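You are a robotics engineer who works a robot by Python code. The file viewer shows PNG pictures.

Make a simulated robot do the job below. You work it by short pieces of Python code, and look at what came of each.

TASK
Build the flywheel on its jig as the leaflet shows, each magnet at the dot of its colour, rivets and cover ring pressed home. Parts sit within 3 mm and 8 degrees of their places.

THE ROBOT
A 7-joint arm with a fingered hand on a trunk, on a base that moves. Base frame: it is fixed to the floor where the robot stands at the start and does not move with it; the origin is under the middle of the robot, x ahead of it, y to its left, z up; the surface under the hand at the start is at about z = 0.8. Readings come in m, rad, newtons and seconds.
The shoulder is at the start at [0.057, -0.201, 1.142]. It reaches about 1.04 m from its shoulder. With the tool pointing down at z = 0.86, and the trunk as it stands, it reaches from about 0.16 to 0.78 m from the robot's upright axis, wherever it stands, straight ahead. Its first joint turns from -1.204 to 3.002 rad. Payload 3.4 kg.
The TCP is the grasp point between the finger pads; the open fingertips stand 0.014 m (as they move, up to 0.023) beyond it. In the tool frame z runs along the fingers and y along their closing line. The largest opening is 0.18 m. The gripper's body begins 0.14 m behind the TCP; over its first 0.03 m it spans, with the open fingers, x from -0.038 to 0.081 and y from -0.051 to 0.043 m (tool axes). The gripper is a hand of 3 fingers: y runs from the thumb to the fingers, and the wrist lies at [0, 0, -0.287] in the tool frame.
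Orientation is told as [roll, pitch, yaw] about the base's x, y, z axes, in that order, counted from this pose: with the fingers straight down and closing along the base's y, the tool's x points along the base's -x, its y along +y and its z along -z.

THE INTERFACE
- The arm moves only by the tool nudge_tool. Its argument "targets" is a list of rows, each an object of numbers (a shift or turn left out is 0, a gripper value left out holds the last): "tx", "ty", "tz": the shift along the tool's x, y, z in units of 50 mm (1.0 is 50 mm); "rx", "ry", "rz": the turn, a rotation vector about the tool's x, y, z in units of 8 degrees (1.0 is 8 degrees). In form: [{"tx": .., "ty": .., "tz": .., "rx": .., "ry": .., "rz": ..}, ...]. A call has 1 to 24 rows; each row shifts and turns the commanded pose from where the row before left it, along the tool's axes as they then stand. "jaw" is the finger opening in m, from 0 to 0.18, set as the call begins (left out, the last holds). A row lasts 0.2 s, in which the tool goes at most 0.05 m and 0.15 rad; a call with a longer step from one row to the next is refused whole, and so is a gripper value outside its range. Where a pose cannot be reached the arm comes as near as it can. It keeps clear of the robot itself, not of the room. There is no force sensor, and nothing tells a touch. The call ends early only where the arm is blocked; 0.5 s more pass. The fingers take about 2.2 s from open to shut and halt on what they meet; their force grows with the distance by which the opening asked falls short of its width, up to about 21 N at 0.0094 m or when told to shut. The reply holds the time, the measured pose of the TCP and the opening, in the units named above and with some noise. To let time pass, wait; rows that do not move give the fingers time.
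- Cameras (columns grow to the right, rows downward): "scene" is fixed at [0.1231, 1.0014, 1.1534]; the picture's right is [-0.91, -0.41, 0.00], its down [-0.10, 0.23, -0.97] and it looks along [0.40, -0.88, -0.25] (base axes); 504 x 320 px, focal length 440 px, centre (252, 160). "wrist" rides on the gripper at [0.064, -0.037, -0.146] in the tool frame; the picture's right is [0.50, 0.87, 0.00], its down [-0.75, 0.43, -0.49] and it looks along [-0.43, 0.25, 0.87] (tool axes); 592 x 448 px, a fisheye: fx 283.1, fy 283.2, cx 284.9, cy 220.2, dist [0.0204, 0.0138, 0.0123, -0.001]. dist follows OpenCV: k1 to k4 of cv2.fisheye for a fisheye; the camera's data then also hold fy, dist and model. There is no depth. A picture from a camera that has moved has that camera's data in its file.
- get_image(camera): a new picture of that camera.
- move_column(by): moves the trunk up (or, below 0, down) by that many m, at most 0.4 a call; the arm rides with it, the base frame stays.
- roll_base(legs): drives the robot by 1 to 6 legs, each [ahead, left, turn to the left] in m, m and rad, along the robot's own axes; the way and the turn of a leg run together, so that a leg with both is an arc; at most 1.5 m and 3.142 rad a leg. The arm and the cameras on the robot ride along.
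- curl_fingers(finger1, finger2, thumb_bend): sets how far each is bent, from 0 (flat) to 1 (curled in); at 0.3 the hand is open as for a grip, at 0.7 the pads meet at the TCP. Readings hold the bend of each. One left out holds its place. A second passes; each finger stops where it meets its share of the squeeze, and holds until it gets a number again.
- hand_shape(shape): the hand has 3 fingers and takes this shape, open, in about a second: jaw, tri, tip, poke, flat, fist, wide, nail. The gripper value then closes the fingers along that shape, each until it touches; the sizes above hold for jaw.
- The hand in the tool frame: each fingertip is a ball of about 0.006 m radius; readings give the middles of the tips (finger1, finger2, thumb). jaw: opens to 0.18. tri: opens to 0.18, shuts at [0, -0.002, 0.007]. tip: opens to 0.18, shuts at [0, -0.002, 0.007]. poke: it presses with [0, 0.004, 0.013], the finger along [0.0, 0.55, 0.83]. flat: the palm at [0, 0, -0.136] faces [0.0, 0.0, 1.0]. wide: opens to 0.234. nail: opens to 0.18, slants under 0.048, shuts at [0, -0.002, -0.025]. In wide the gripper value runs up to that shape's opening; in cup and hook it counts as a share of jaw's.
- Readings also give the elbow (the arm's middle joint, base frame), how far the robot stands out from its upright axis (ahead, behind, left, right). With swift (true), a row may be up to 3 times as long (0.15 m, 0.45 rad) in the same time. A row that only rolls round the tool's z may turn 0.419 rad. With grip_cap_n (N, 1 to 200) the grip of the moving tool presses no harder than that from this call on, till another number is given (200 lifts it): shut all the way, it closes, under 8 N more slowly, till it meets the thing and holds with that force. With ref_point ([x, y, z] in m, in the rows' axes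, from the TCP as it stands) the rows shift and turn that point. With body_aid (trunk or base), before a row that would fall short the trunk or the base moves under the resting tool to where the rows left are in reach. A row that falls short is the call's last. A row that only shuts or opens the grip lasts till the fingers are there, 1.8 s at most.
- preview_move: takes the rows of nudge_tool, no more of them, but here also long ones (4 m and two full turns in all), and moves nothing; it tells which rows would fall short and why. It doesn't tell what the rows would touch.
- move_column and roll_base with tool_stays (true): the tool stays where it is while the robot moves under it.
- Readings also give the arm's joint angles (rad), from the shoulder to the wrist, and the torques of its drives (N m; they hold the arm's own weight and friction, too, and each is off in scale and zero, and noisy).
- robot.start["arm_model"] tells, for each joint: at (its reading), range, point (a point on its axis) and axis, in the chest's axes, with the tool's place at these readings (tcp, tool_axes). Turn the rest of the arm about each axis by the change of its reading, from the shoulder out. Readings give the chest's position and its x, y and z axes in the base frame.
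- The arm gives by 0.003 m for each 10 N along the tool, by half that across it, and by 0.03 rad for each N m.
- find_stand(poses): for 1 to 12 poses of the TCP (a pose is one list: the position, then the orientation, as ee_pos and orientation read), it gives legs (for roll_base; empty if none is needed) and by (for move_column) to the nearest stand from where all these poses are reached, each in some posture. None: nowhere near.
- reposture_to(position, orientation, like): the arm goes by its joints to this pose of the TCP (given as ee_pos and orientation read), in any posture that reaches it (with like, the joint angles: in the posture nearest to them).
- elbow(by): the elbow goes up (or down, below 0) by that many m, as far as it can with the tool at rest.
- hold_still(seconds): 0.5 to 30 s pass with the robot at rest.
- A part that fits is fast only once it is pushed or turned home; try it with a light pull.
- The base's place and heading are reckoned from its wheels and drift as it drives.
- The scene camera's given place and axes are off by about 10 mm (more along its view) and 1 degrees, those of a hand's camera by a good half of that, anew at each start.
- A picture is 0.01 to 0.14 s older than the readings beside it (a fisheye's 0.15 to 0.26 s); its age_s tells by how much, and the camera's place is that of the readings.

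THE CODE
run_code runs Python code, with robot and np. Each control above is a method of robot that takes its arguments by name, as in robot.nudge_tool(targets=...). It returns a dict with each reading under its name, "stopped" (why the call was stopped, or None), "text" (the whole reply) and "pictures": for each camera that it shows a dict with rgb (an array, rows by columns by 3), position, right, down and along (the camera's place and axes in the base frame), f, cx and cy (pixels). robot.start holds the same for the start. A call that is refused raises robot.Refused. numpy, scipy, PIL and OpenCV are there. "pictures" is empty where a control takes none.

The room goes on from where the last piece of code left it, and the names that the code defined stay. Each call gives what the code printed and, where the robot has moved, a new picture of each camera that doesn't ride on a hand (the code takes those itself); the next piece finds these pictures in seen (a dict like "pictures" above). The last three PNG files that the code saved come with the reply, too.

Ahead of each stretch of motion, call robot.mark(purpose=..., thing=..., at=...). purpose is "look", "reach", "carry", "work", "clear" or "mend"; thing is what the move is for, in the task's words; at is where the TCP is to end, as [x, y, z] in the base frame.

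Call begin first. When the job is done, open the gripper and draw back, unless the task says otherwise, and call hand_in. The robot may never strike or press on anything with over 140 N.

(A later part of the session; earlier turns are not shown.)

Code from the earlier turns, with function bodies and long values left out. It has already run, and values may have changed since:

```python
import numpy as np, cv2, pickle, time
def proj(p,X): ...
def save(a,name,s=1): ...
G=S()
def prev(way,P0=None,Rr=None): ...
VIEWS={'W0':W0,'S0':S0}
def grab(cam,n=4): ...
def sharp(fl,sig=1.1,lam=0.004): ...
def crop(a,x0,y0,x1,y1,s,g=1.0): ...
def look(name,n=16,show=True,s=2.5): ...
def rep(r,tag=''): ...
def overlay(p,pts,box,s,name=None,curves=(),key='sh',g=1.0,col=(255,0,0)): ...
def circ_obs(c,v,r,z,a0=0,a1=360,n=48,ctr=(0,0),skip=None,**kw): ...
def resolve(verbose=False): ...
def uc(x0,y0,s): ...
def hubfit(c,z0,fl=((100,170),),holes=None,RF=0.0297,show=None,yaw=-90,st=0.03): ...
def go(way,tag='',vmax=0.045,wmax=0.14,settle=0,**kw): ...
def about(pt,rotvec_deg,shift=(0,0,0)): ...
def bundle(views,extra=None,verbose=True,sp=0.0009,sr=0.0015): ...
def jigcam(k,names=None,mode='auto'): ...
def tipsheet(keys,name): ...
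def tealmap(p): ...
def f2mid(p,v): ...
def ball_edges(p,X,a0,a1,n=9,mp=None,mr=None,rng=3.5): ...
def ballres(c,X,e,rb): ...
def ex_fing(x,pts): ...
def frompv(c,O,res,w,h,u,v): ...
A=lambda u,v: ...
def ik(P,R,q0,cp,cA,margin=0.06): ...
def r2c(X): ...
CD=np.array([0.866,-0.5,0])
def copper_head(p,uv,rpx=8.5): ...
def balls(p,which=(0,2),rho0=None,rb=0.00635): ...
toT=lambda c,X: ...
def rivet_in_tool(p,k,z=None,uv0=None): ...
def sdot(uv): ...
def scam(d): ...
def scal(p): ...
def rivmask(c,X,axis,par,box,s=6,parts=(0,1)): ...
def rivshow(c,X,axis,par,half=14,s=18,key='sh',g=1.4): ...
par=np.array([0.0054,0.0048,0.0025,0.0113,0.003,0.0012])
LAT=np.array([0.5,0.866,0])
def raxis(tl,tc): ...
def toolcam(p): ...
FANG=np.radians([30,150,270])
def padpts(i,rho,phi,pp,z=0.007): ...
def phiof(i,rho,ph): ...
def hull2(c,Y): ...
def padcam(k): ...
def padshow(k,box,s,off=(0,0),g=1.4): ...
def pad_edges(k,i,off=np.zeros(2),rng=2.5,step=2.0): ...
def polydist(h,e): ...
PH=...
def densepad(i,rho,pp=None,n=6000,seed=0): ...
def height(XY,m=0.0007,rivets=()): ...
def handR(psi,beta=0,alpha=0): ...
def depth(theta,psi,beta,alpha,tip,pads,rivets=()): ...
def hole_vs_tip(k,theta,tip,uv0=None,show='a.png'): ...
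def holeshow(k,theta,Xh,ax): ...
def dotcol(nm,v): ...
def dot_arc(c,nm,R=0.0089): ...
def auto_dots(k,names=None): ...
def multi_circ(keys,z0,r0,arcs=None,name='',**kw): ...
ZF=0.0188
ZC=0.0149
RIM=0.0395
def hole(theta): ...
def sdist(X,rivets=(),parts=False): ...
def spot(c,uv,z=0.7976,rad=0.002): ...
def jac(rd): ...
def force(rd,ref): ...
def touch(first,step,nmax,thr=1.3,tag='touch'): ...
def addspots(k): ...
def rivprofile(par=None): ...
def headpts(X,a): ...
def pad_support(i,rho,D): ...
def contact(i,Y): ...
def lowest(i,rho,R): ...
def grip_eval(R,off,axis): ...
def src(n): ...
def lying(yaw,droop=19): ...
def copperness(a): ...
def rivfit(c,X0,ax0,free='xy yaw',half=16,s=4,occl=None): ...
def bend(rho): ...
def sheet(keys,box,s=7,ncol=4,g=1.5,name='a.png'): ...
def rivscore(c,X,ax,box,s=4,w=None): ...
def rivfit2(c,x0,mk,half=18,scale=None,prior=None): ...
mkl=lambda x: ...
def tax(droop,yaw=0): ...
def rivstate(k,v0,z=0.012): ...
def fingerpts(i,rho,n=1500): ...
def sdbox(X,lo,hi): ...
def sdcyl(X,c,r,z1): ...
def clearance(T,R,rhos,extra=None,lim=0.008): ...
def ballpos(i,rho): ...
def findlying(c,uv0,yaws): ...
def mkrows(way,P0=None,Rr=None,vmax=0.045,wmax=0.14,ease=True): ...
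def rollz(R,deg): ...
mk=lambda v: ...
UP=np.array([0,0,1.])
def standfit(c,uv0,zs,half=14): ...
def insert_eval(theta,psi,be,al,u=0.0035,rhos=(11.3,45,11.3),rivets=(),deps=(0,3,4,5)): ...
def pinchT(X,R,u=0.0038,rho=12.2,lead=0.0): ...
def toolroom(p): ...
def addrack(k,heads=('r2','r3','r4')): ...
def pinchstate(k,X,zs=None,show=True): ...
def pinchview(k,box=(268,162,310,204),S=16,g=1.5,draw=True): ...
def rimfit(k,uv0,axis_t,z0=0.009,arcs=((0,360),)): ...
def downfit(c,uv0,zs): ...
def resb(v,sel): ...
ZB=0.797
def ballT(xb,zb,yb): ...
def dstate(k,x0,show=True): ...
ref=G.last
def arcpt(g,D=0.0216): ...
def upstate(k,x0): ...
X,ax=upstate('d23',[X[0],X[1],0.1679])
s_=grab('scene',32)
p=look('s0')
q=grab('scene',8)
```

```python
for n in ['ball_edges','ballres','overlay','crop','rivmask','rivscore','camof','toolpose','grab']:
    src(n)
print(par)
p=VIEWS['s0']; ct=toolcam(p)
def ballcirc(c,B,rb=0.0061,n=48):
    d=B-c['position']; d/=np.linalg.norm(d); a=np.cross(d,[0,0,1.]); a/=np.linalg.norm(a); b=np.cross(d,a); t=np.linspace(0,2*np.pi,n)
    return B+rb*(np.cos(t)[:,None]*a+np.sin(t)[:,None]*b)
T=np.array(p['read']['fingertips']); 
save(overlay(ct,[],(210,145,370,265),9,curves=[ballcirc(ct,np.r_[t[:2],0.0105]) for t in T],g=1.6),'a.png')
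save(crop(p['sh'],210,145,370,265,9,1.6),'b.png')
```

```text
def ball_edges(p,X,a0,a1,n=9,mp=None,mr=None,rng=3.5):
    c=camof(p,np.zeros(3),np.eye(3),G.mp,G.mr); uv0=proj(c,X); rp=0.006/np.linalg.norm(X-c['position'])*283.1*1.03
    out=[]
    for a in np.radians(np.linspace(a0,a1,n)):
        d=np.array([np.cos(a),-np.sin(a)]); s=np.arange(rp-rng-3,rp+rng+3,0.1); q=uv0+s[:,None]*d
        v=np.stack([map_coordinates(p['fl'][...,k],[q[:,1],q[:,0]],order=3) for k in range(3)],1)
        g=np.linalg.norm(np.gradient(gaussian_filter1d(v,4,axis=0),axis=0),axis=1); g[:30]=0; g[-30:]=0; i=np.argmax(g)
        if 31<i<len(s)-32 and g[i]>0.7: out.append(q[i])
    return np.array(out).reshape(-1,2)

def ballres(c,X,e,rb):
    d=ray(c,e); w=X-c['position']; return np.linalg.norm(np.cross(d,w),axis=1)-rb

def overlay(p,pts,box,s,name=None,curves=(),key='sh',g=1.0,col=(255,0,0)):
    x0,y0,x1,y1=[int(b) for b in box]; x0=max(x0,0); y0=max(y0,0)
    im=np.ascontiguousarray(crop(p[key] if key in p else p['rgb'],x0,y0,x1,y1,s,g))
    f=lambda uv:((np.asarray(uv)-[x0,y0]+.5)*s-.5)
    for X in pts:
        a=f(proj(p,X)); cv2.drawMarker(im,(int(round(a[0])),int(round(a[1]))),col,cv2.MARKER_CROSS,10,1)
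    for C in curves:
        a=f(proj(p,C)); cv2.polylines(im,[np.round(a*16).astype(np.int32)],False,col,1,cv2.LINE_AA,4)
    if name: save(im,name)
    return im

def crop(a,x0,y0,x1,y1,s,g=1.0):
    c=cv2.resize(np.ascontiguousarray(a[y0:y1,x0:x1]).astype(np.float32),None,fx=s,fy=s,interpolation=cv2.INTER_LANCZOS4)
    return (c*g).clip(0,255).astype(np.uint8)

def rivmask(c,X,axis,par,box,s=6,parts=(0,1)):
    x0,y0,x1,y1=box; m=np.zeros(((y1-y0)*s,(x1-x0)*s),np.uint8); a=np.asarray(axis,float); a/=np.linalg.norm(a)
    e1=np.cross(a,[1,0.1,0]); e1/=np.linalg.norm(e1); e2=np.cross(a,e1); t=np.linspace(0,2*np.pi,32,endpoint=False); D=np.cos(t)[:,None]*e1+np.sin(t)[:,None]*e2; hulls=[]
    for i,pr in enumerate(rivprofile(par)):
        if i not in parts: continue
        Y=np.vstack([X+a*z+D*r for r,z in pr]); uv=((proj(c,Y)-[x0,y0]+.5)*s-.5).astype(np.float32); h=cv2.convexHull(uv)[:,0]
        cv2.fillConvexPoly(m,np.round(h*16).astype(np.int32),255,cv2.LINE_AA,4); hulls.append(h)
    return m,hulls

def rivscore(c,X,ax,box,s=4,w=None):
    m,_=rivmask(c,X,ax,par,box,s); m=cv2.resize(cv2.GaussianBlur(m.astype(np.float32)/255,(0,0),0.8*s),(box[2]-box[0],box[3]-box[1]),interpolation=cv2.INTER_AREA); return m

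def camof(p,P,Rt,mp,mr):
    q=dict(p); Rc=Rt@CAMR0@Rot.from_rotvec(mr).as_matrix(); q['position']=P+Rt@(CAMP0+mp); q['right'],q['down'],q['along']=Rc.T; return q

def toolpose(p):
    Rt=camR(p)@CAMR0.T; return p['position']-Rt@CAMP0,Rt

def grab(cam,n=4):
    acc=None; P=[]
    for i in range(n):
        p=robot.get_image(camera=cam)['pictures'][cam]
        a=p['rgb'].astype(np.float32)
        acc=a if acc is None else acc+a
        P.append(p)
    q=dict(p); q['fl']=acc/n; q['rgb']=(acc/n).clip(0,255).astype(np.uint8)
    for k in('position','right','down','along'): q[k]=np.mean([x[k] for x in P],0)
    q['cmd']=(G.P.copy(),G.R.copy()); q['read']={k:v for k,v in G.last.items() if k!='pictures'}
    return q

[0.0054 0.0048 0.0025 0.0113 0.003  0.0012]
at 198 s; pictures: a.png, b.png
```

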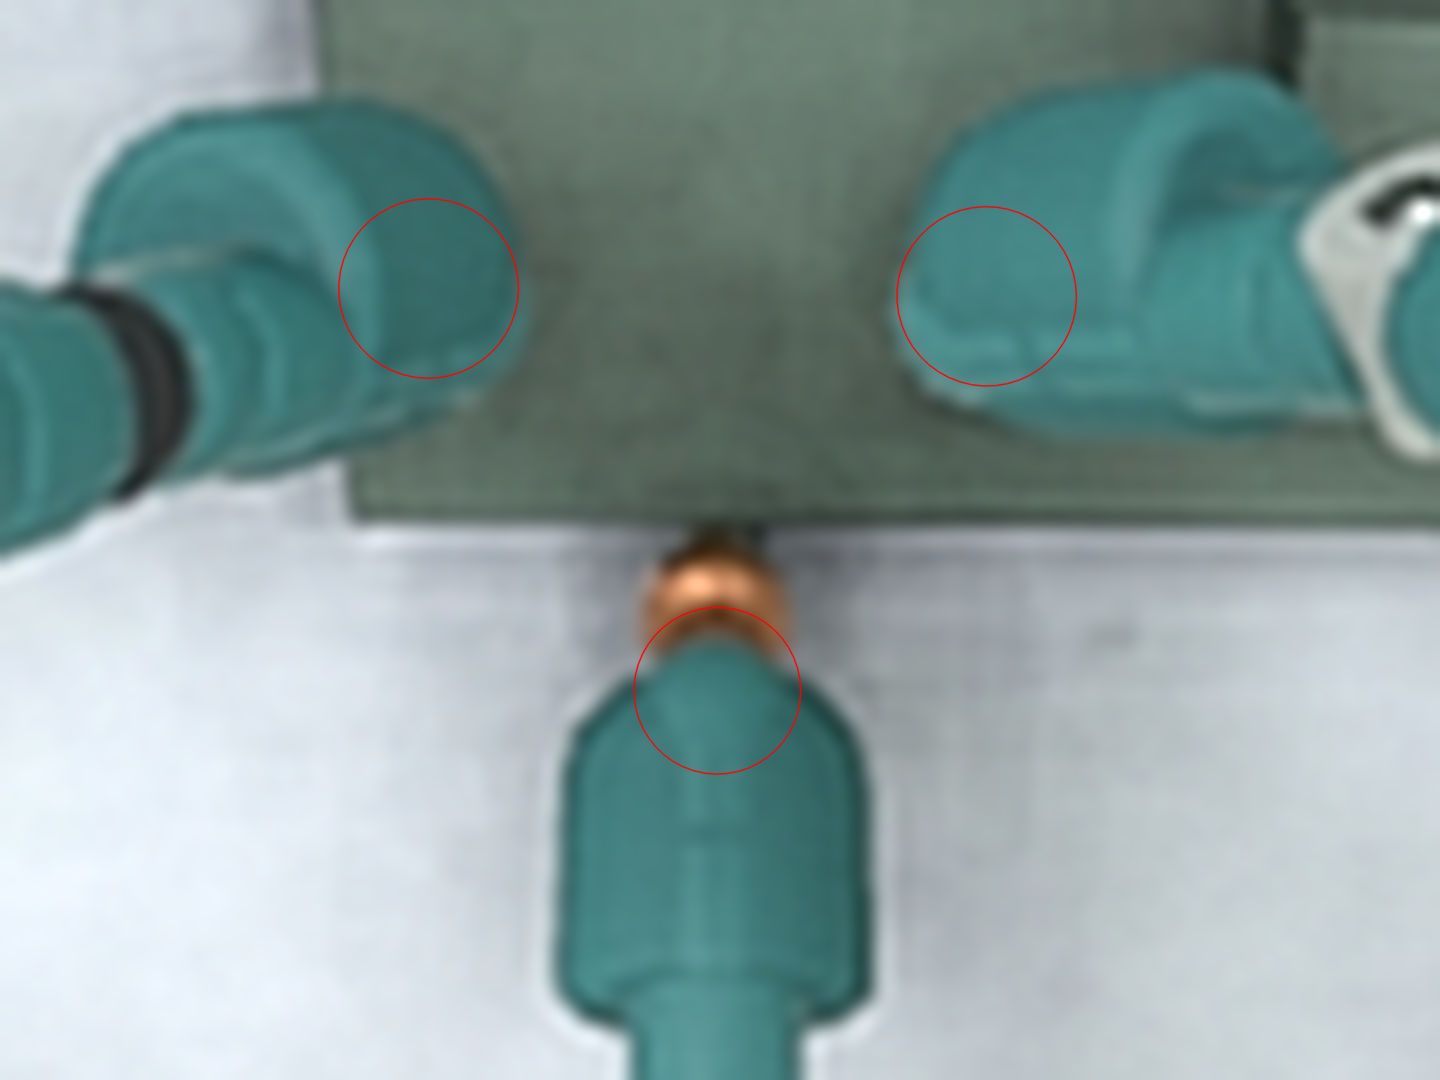

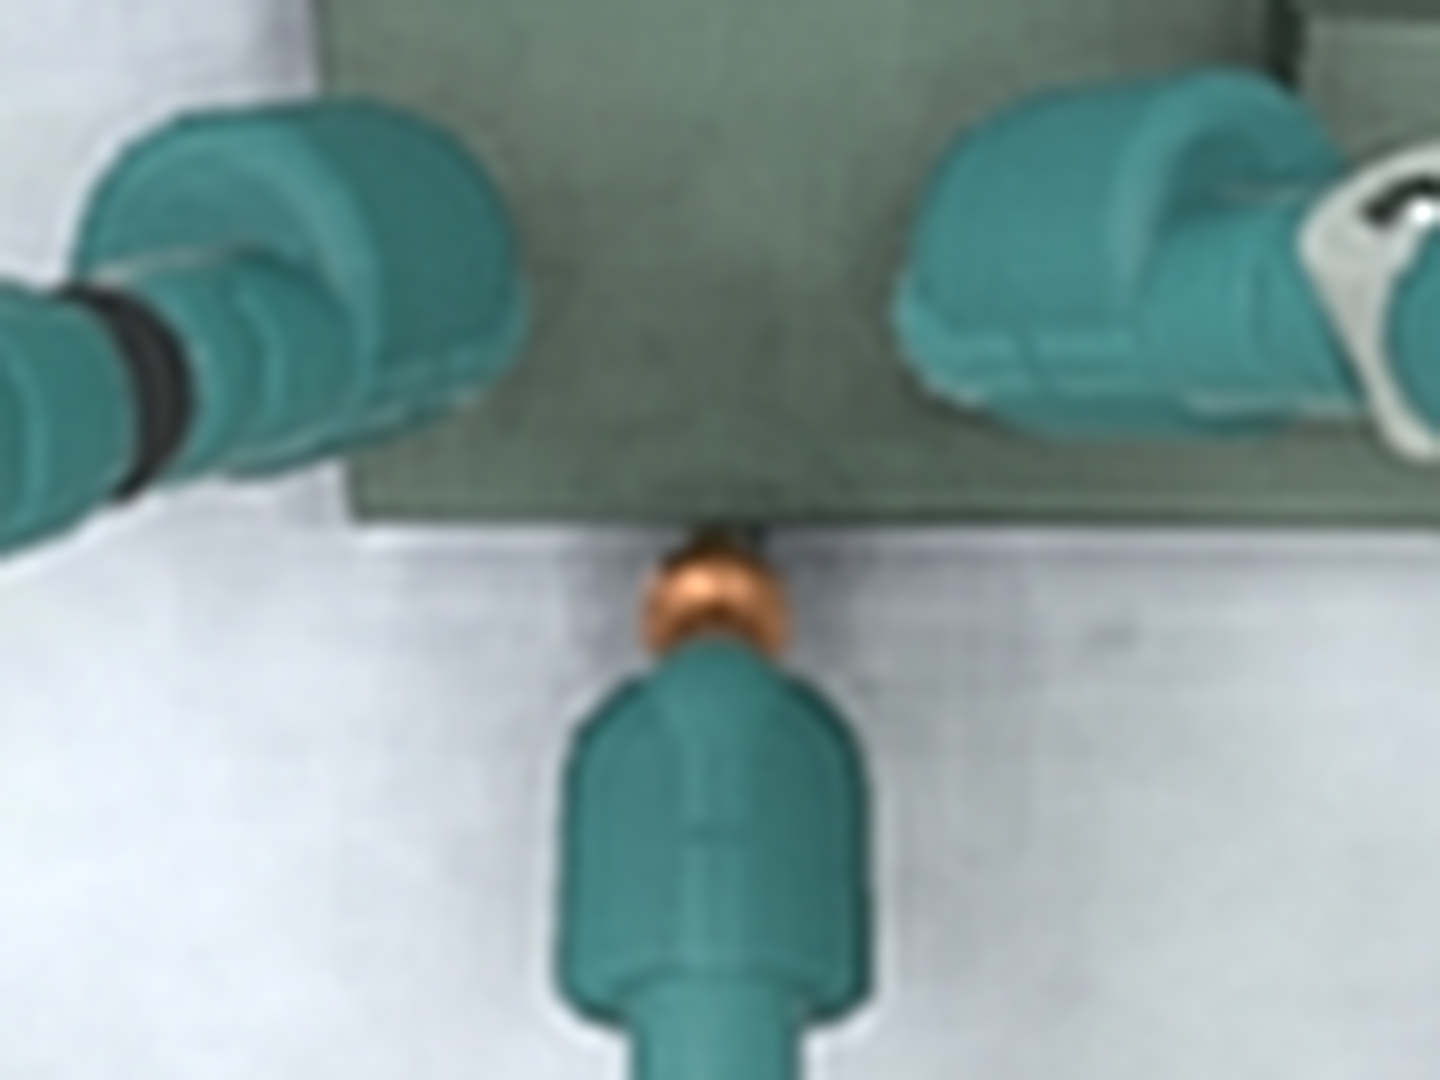

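```python
ZBALL=0.0106
def onplane(c,X,z):
    d=X-c['position']; return c['position']+d*(z-c['position'][2])/d[2]
def balls2(p,which=(0,2)):
    ct=toolcam(p); b=balls(p,which); return {i:onplane(ct,b[i],ZBALL) for i in b}
def pinchT2(head,R,cam=0.0052,lat=0.0): return head-R@(CD*cam+LAT*lat+[0,0,ZBALL])
def pstate(k,head0,zs,rack=True,half=30):
    """standing rivet against the two pinching balls"""
    p=look(k,show=False)
    if rack: addrack(k,())
    c=jigcam(k); P_,R_=c['tool']; X,fv=standfit(c,proj(c,head0),zs); b=balls2(p); B={i:P_+R_@b[i] for i in b}
    m=(B[0]+B[2])/2; d=X-m; cd=R_@CD; cd[2]=0; cd/=np.linalg.norm(cd); la=R_@LAT
    print('head',np.round(X,4),'fit',round(fv,1),'| head-mid cam,lat,z',np.round(np.array([d@cd,d@la,d[2]])*1e3,2),'| balls cam',[round(b[i]@CD*1e3,1) for i in b],'lat',[round(b[i]@LAT*1e3,1) for i in b],'z',[round(B[i][2],4) for i in b])
    print('head in tool: cam,lat,z',np.round(np.array([CD,LAT,[0,0,1]])@(R_.T@(X-P_))*1e3,2),'tool',np.round(P_,4))
    uv=np.round(proj(c,X)).astype(int); box=(uv[0]-48,uv[1]-30,uv[0]+48,uv[1]+24)
    im=overlay(c,[X],box,14,curves=[ballcirc(c,B[i],0.0063) for i in B],g=1.6)
    for q in rivmask(c,X,UP,par,box,14)[1]: cv2.polylines(im,[np.round(q*16).astype(np.int32)],True,(0,255,0),1,cv2.LINE_AA,4)
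    save(np.vstack([im,crop(c['sh'],*box,14,1.6)]),'a.png'); return X,B,c
addrack('s0',()); c=jigcam('s0'); off=c['tool'][0]-G.P; print(off)
H3=np.array([0.5637,0.1677,0.8103]); Rp=handR(-30,0,-8); Tp=pinchT2(H3,Rp)-off; print(Tp)
robot.mark(purpose='reach',thing='rivet',at=Tp.tolist())
go([(G.P+[0.012,0,0.001],handR(-30,0,-3)),(Tp+[-0.002,0,0.006],Rp),(Tp,Rp,0.004)],'to r3',settle=2)
X,B,c=pstate('s1',H3,ZB)
```

```text
s0 [('rk0', np.float32(2.86), [1.1, 1.0]), ('rk1', np.float32(3.0), [1.2, 1.0]), ('rk2', np.float32(3.12), [1.0, 1.2])]
s0 ['rk0', 'rk1', 'rk2', 'L6', 'L7', 'Yf', 'Wf', 'Rl'] d [-0.4  0.  -1.5] [-0.04 -0.04 -0.06] res 0.14 tool-cmd [-0.7  6.3 -0.5]
[-0.00070402  0.00629467 -0.00054949]
[0.5680781  0.16140538 0.82207   ]
to r3 t=199.0 pos=[0.5706 0.1636 0.8219] err_mm=[ 2.5  2.2 -0.2] rpy=[  4.1  -7.  -30.3] rerr=[ 0.03 -0.16  0.  ] w=0.0306 stop=None
   q [1.721, 0.866, -1.712, 1.841, 1.429, -1.374, -0.054] tips [[0.0198, 0.0097, 0.0068], [-0.0174, 0.0103, 0.0071], [0.0, -0.0225, 0.0071]] bend [0.63, 0.63, 0.63]
s1 cam-tool [0.5707 0.1657 0.822 ] minus cmd [ 2.62  4.26 -0.07] [-0.04 -0.12  0.14]
s1 [('rk0', np.float32(2.91), [-0.1, 1.1]), ('rk1', np.float32(3.03), [0.3, 1.2]), ('rk2', np.float32(3.16), [0.2, 1.5]), ('rk3', np.float32(3.24), [0.7, 1.7])]
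s1 ['rk0', 'rk1', 'rk2', 'rk3', 'L5', 'L6', 'L7', 'Wf'] d [-1.  -0.5 -0.2] [ 0.03  0.   -0.07] res 0.16 tool-cmd [-0.7  6.6 -0.2]
head [0.5645 0.1675 0.8103] fit 8.5 | head-mid cam,lat,z [-4.99 -0.4   0.31] | balls cam [np.float64(9.4), np.float64(9.6)] lat [np.float64(19.3), np.float64(-19.5)] z [np.float64(0.81), np.float64(0.81)]
head in tool: cam,lat,z [ 4.53 -0.53 11.  ] tool [0.5674 0.168  0.8218]
at 199 s; pictures: scene, a.png
```

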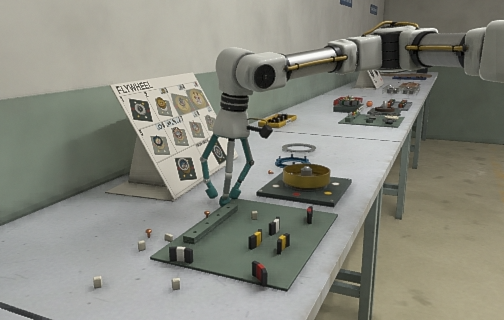

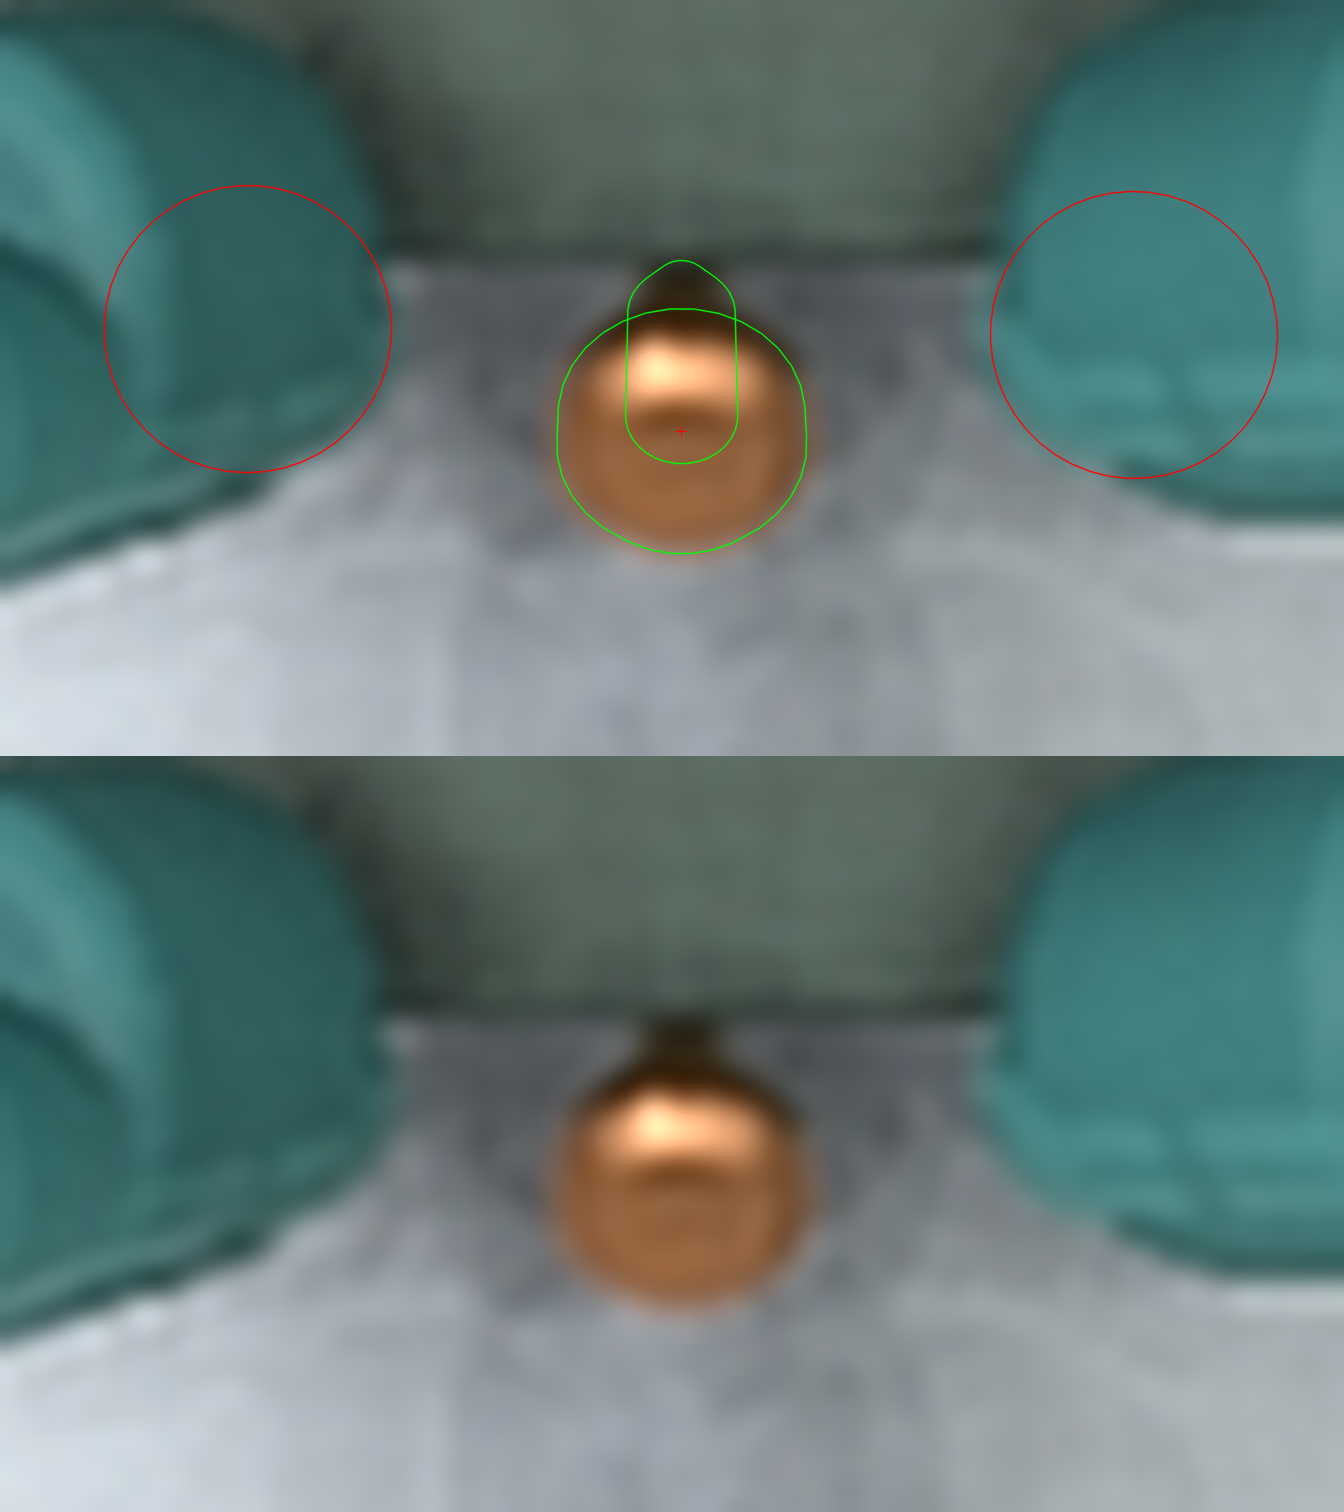

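```python
r=robot.curl_fingers(finger1=bend(16),finger2=bend(46),thumb_bend=bend(16)); rep(r,'narrow')
X,B,c=pstate('s2',X,ZB)
```

```text
narrow t=200.4 pos=[0.5706 0.1635 0.8221] err_mm=[2.5 2.1 0. ] rpy=[  4.1  -7.  -30.3] rerr=[ 0.03 -0.16  0.  ] w=0.0118 stop=None
   q [1.721, 0.866, -1.712, 1.841, 1.429, -1.375, -0.054] tips [[0.013, 0.0083, 0.007], [-0.04, 0.0227, 0.0069], [0.0001, -0.0157, 0.0067]] bend [0.66, 0.52, 0.66]
s2 cam-tool [0.5708 0.1656 0.8222] minus cmd [2.75 4.15 0.15] [-0.05 -0.13  0.13]
s2 [('rk0', np.float32(2.95), [0.2, 1.4]), ('rk1', np.float32(3.03), [0.6, 1.6]), ('rk2', np.float32(3.13), [0.5, 1.9]), ('rk3', np.float32(3.25), [0.8, 2.0])]
s2 ['rk0', 'rk1', 'rk2', 'rk3', 'L5', 'L6', 'L7', 'Wf'] d [-1.1 -0.5 -0.5] [ 0.02 -0.05 -0.06] res 0.16 tool-cmd [-0.6  6.5 -0.3]
head [0.5645 0.1675 0.8103] fit 13.1 | head-mid cam,lat,z [-1.46 -0.94 -0.08] | balls cam [np.float64(6.3), np.float64(5.7)] lat [np.float64(13.8), np.float64(-12.8)] z [np.float64(0.8103), np.float64(0.8104)]
head in tool: cam,lat,z [ 4.54 -0.42 10.89] tool [0.5675 0.1679 0.8217]
at 200 s; pictures: scene, a.png
```

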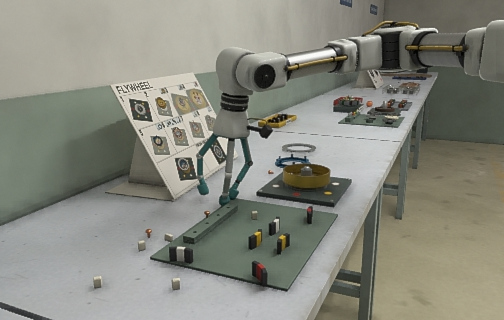

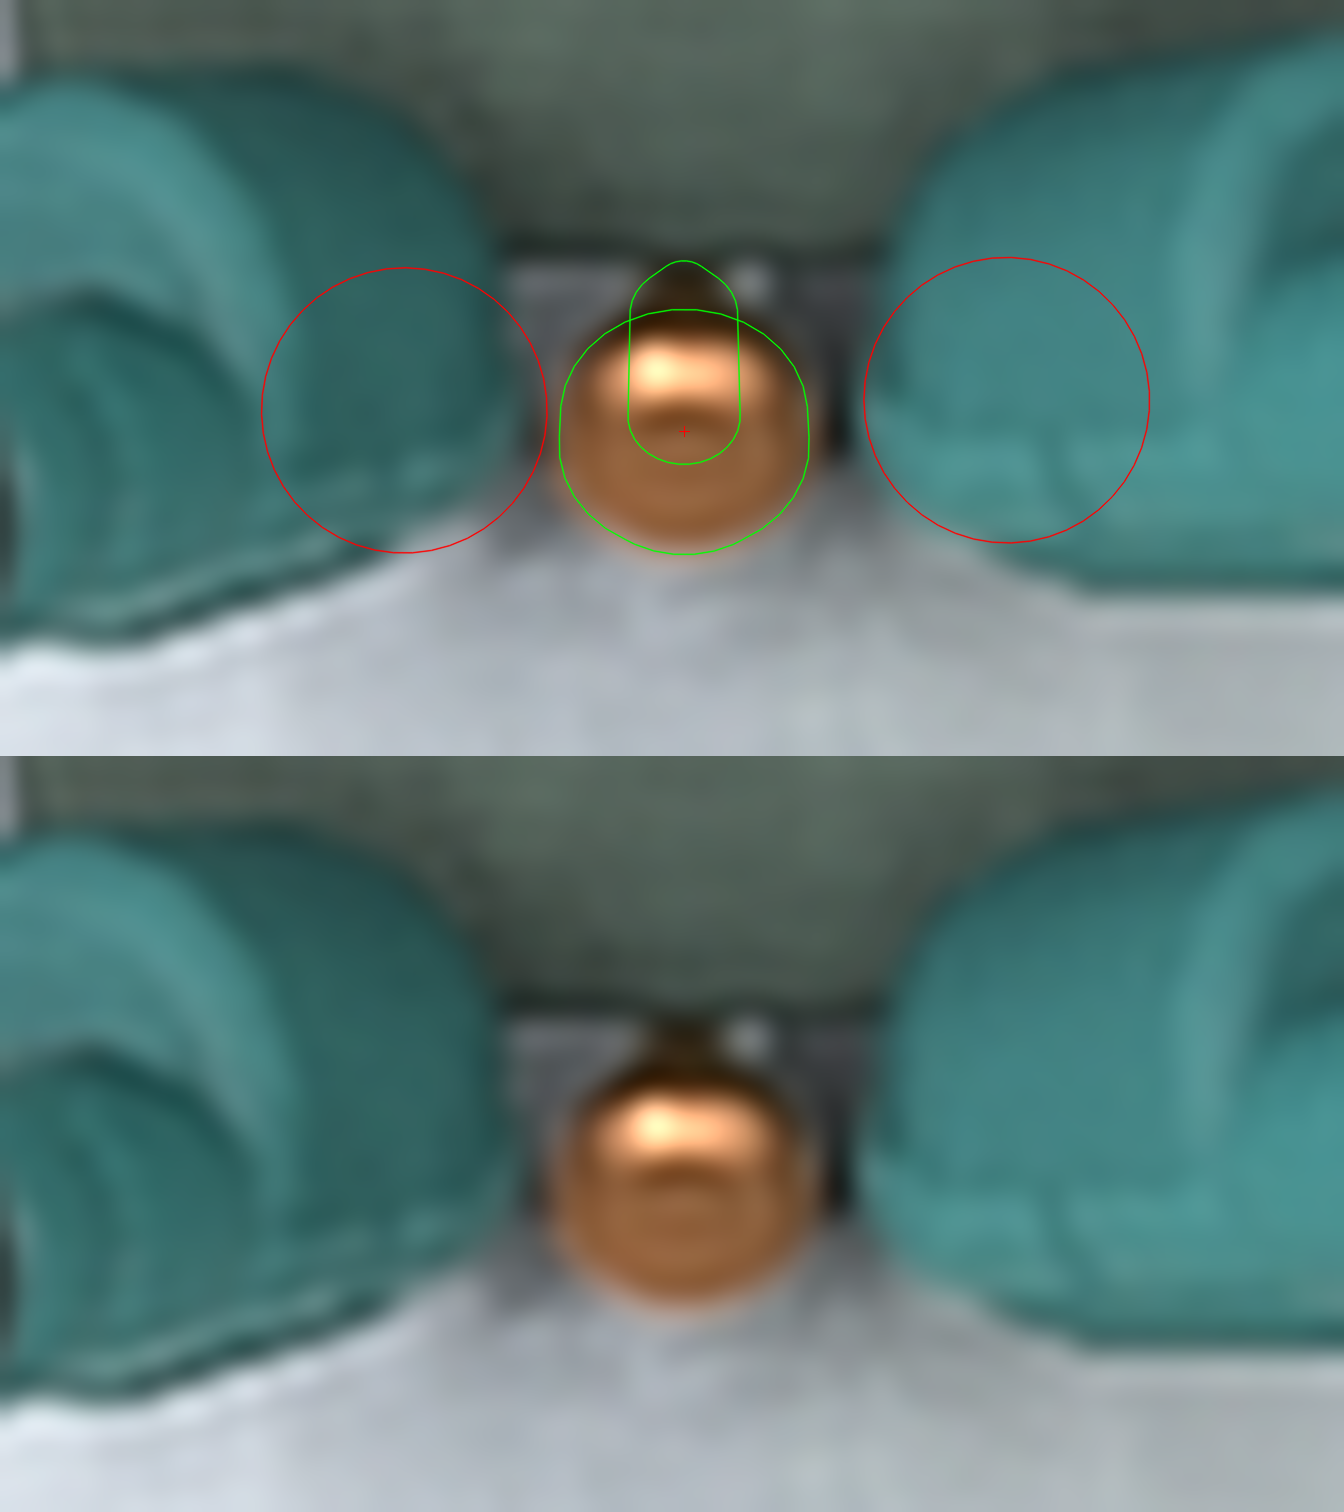

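```python
go([(G.P+[0.0006,0,0],None)],'trim',settle=1,grip_cap_n=3)
r=robot.curl_fingers(finger1=bend(11.8),thumb_bend=bend(11.8)); rep(r,'pinch')
X,B,c=pstate('s3',X,ZB)
sheet(['s2','s3'],(245,165,335,225),8,2,1.6,'b.png')
```

```text
trim t=200.9 pos=[0.5718 0.1636 0.8222] err_mm=[3.1 2.2 0.1] rpy=[  4.1  -7.  -30.3] rerr=[ 0.03 -0.16  0.  ] w=0.0118 stop=None
   q [1.719, 0.866, -1.712, 1.838, 1.429, -1.374, -0.056] tips [[0.013, 0.0083, 0.007], [-0.04, 0.0227, 0.0069], [0.0001, -0.0157, 0.0067]] bend [0.66, 0.52, 0.66]
pinch t=202.0 pos=[0.5717 0.1636 0.8221] err_mm=[3.  2.2 0. ] rpy=[  4.1  -7.  -30.3] rerr=[ 0.03 -0.16  0.  ] w=0.0061 stop=None
   q [1.719, 0.866, -1.712, 1.838, 1.429, -1.374, -0.056] tips [[0.0109, 0.0075, 0.0078], [-0.04, 0.0227, 0.0069], [-0.0003, -0.0103, 0.0084]] bend [0.67, 0.52, 0.68]
s3 cam-tool [0.5706 0.165  0.8214] minus cmd [ 1.88  3.59 -0.63] [-0.16 -0.14  0.19]
s3 [('rk0', np.float32(2.91), [-0.3, -0.4]), ('rk1', np.float32(3.04), [-0.2, -0.3]), ('rk2', np.float32(3.16), [-0.4, -0.0]), ('rk3', np.float32(3.25), [-0.2, 0.2])]
s3 ['rk0', 'rk1', 'rk2', 'rk3', 'L5', 'L6', 'L7', 'Wf'] d [-0.2  0.1 -0.2] [ 0.12 -0.02 -0.12] res 0.14 tool-cmd [-0.7  6.6 -0.9]
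head [0.5655 0.1681 0.8103] fit 3.6 | head-mid cam,lat,z [-0.78  0.01  0.26] | balls cam [np.float64(4.9), np.float64(4.8)] lat [np.float64(11.4), np.float64(-11.1)] z [np.float64(0.81), np.float64(0.8101)]
head in tool: cam,lat,z [ 4.02  0.16 10.45] tool [0.568  0.168  0.8212]
at 202 s; pictures: scene, a.png, b.png
```

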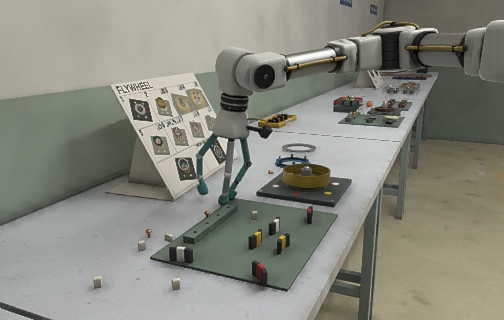

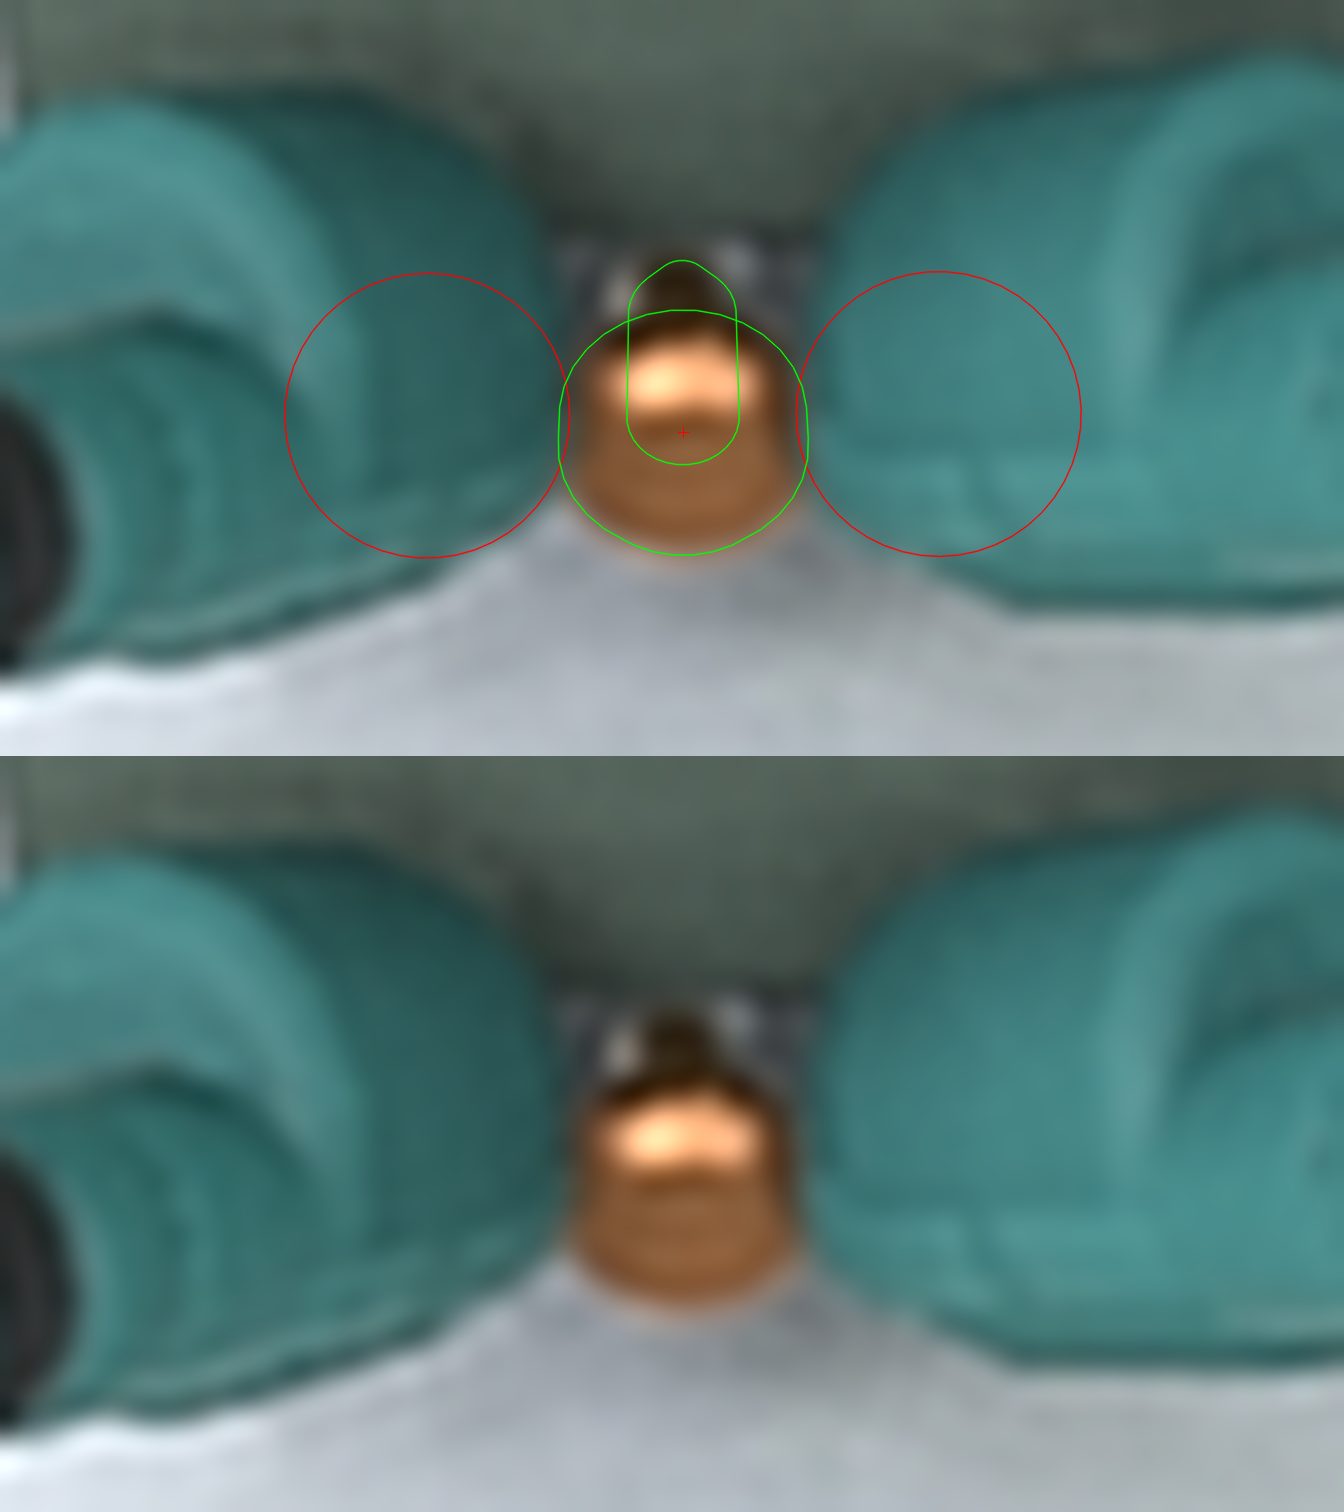

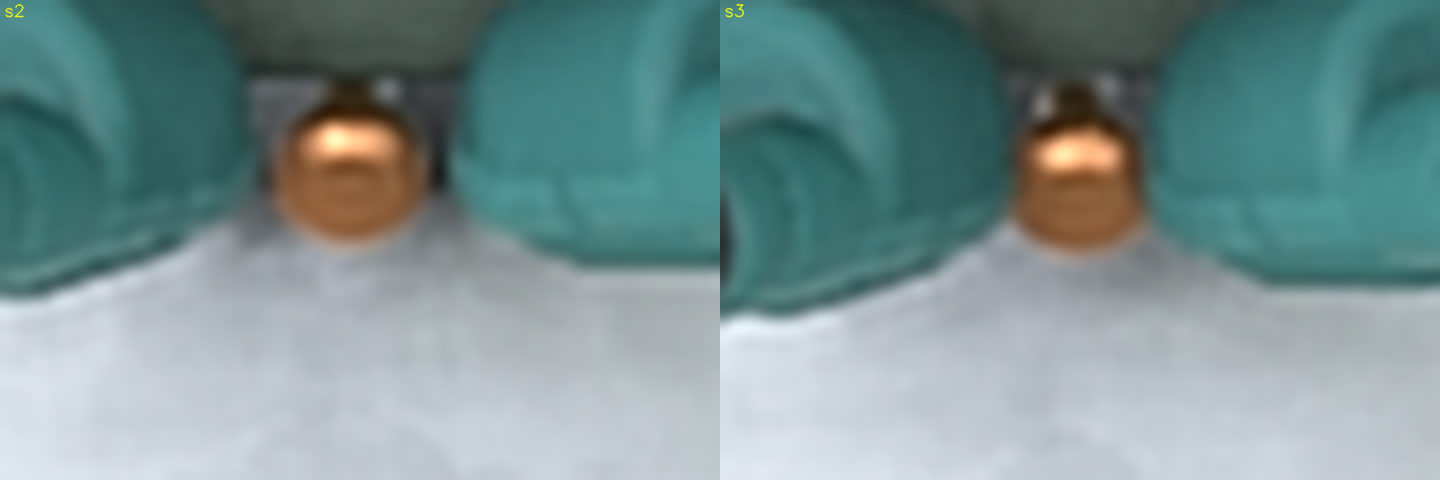

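```python
def held(k,x0=None,show=True,box=(250,160,330,225)):
    """rivet in the pinch: head (cam, lat) at the tips' depth and the lean of the shank, in the tool frame"""
    p=VIEWS[k]; ct=toolcam(p); Rt=toolroom(p)[1]; up=Rt.T@UP; cd=np.cross(LAT,up); cd*=np.sign(cd@CD)
    def mk(v):
        ax=up-np.tan(np.radians(v[2]))*cd-np.tan(np.radians(v[3]))*LAT
        return CD*v[0]+LAT*v[1]+[0,0,ZBALL],ax/np.linalg.norm(ax)
    v,fv=rivfit2(ct,np.array([0.004,0,0,0] if x0 is None else x0,float),mk,half=18,scale=[0.001,0.001,4,4])
    print(k,'head cam,lat',np.round(v[:2]*1e3,2),'tip leans to cam,lat (deg)',np.round(v[2:],1),'fit',round(fv,1))
    if show:
        a=rivshow(ct,*mk(v),par,half=22,s=14,g=1.8); uv=np.round(proj(ct,mk(v)[0]-mk(v)[1]*0.004)).astype(int)
        save(np.hstack([a,crop(p['sh'],uv[0]-22,uv[1]-22,uv[0]+22,uv[1]+22,14,1.8)]),'a.png')
    return (v,)+mk(v)
held('s3',show=False)
H=hole(135); print(H)
robot.mark(purpose='carry',thing='rivet',at=(H+[0,0,0.02]).tolist())
go([(G.P+[0.001,0,0.010],None,0.005)],'lift',settle=2)
p=look('s4',show=False); v,Xh,axh=held('s4')
sheet(['s3','s4'],(245,165,335,225),8,2,1.6,'b.png')
```

```text
s3 head cam,lat [3.76 0.3 ] tip leans to cam,lat (deg) [ 2.  -2.5] fit 3.7
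[0.41013275 0.0124133  0.82836511]
lift t=203.1 pos=[0.572  0.1642 0.8318] err_mm=[ 2.3  2.8 -0.3] rpy=[  4.1  -7.  -30.3] rerr=[ 0.03 -0.16  0.  ] w=0.0059 stop=None
   q [1.731, 0.866, -1.702, 1.836, 1.442, -1.389, -0.059] tips [[0.0108, 0.0068, 0.0075], [-0.04, 0.0227, 0.0069], [-0.0003, -0.0103, 0.0084]] bend [0.67, 0.52, 0.68]
s4 cam-tool [0.5717 0.1647 0.8322] minus cmd [1.99 3.25 0.18] [-0.09 -0.15  0.08]
s4 head cam,lat [3.84 0.53] tip leans to cam,lat (deg) [ 1.8 -1.7] fit 2.8
at 203 s; pictures: scene, a.png, b.png
```

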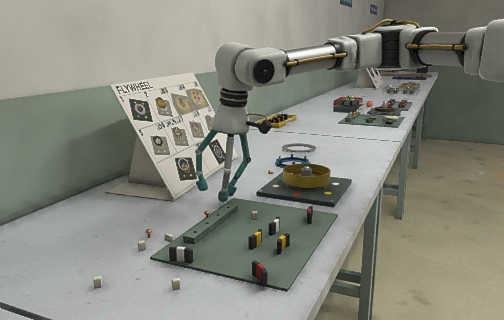

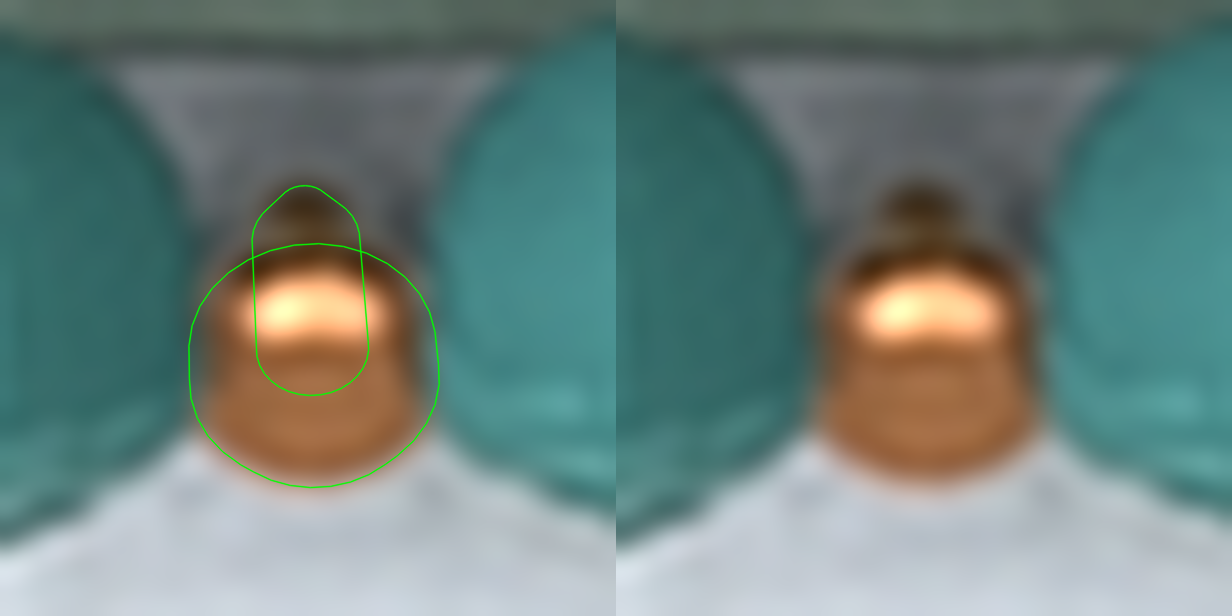

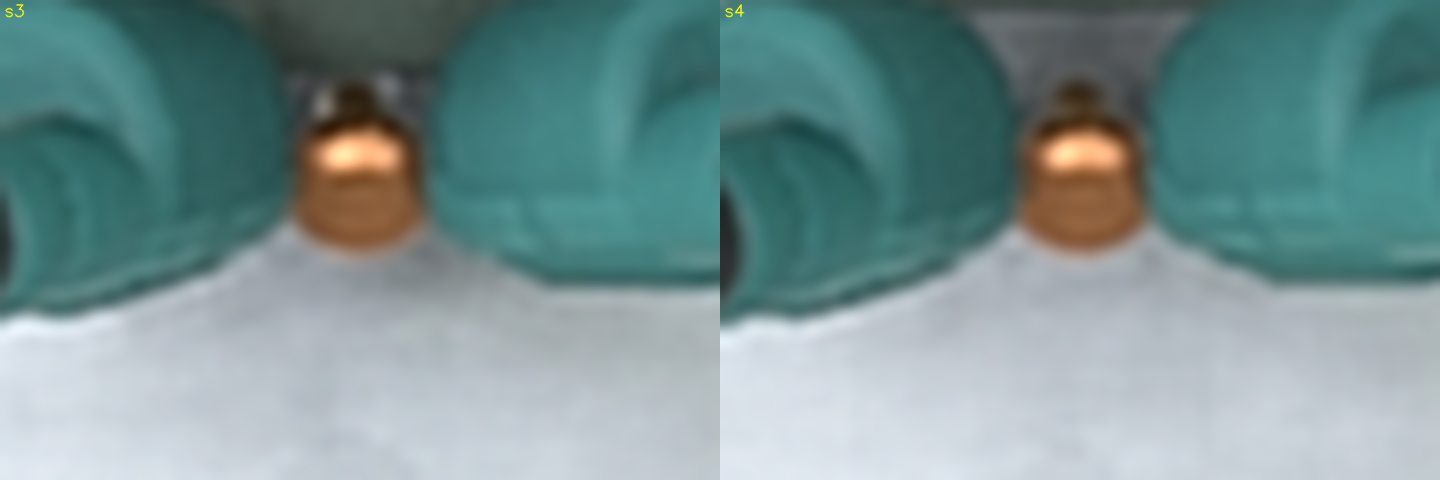

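```python
SH=np.array([0,0,0.0036])-CD*0.0015
def caps(i,rho,rad=0.0075,L=0.06):
    phi=phiof(i,rho*1e-3,PH); u=np.array([np.cos(FANG[i]),np.sin(FANG[i]),0]); ez=np.array([0,0,1.])
    a=-u*np.sin(phi)+ez*np.cos(phi); B=u*rho*1e-3+ez*0.007+SH; s=np.arange(0,L,0.001); nn=-u*np.cos(phi)-ez*np.sin(phi)
    return B-a*s[:,None]-nn*np.minimum(s/0.015,1)[:,None]*0.00535,np.minimum(0.0061+s*0.15,rad),np.degrees(phi)
def sdD(X,rivets=()):
    r=np.hypot(X[:,0],X[:,1]); z=X[:,2]
    def box(r0,r1,z1,rr=r):
        dr=np.maximum(r0-rr,rr-r1); dz=z-z1
        return np.where((dr>0)&(dz>0),np.hypot(dr,dz),np.maximum(dr,dz))
    D=dict(floor=box(-1,0.0585,ZC),wall=box(0.055,0.0585,RIM),flange=box(-1,0.0294,ZF),boss=np.minimum(box(-1,0.0139,0.0413),box(-1,0.007,0.047)))
    D['pin']=np.minimum(*[box(-1,0.0025,0.024,np.hypot(X[:,0]-s*0.0397,X[:,1])) for s in(-1,1)])
    for a in rivets: D[f'r{a}']=box(-1,0.0055,ZF+0.005,np.hypot(X[:,0]-0.0216*np.cos(np.radians(a)),X[:,1]-0.0216*np.sin(np.radians(a))))
    return D
def cupclear(T,R,rhos,rivets=(),lim=0.005):
    out=[]
    for i,rho in enumerate(rhos):
        C,rad,_=caps(i,rho); D=sdD(T-G.jig[:3]+C@R.T,rivets); out.append({k:round(float((v-rad).min())*1e3,1) for k,v in D.items() if (v-rad).min()<lim})
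    return out
print([round(caps(i,r)[2],1) for i,r in((0,13),(1,46),(2,13),(0,6))])
for psi in(-90,-75,-60,-45):
  R=handR(psi,0,-8)
  for d in(0,4,6.5):
    T=H+[0,0,-d*1e-3]-R@(Xh-axh*0.0133); print(psi,d,cupclear(T,R,(12.5,46,12.5)),'| pads',[sdist(T-G.jig[:3]+(fingerpts(i,r*1e-3)+SH)@R.T,(),True) for i,r in enumerate((12.5,46,12.5))] if d==4 else '')
Ri=handR(-75,0,-8); Ti=H-Ri@(Xh-axh*0.0133); print(Ti)
prev([(np.r_[G.P[:2]+[-0.03,-0.04],0.89],G.R),(np.r_[Ti[:2]-[-0.0006,0.0058],0.895],Ri),(Ti-[-0.0006,0.0058,0],Ri)])
```

```text
[np.float64(46.6), np.float64(31.4), np.float64(30.9), np.float64(49.8)]
-90 0 [{'wall': 4.1, 'boss': 2.2}, {}, {}] | pads 
-90 4 [{'wall': 1.0, 'flange': 3.1, 'boss': 2.2}, {}, {'wall': 3.4, 'flange': 3.1}] | pads [{'floor': 0.2, 'wall': 0.2, 'flange': -3.3, 'boss': 1.9}, {'wall': 4.0}, {'floor': 2.5, 'wall': 2.5, 'flange': 0.7, 'pin': 0.1}]
-90 6.5 [{'floor': 4.5, 'wall': -0.9, 'flange': 0.6, 'boss': 2.2}, {}, {'floor': 4.5, 'wall': 2.0, 'flange': 0.6}] | pads 
-75 0 [{'wall': 1.4, 'boss': 4.7}, {}, {'boss': 4.9}] | pads 
-75 4 [{'wall': -1.7, 'flange': 3.1, 'boss': 4.7}, {}, {'flange': 3.1, 'boss': 4.9}] | pads [{'floor': 0.2, 'wall': -1.7, 'flange': -2.5}, {}, {'floor': 2.5, 'flange': -0.5, 'pin': -0.5}]
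-75 6.5 [{'floor': 4.5, 'wall': -3.6, 'flange': 0.6, 'boss': 4.7}, {}, {'floor': 4.5, 'wall': 4.6, 'flange': 0.6, 'boss': 4.9, 'pin': 3.1}] | pads 
-60 0 [{'wall': -0.7}, {}, {'boss': 2.2}] | pads 
-60 4 [{'wall': -3.8, 'flange': 3.1}, {}, {'flange': 3.1, 'boss': 2.2}] | pads [{'floor': 0.2, 'wall': -1.4, 'flange': -1.0}, {'wall': 4.0}, {'floor': 2.5, 'flange': -1.3, 'boss': 2.1, 'pin': -0.1}]
-60 6.5 [{'floor': 4.5, 'wall': -5.8, 'flange': 0.6}, {}, {'floor': 4.5, 'flange': 0.6, 'boss': 2.2, 'pin': 3.5}] | pads 
-45 0 [{'wall': -2.3}, {}, {'boss': -0.6}] | pads 
-45 4 [{'wall': -5.4, 'flange': 3.1}, {}, {'flange': 3.1, 'boss': -0.6}] | pads [{'floor': 0.2, 'wall': -1.5, 'flange': 0.1}, {'wall': 1.2, 'pin': 2.4}, {'floor': 2.5, 'flange': -1.4, 'boss': -1.8, 'pin': 2.5}]
-45 6.5 [{'floor': 4.5, 'wall': -7.3, 'flange': 0.6}, {'wall': 4.0, 'pin': 3.3}, {'floor': 4.5, 'flange': 0.6, 'boss': -0.6}] | pads 
[0.41198868 0.01032492 0.85268387]
every row is in reach
fingertips at the last pose, as now bent (base frame): [[0.421, 0.018, 0.845], [0.449, -0.026, 0.853], [0.406, 0.003, 0.845]]
at 203 s; pictures: scene
```

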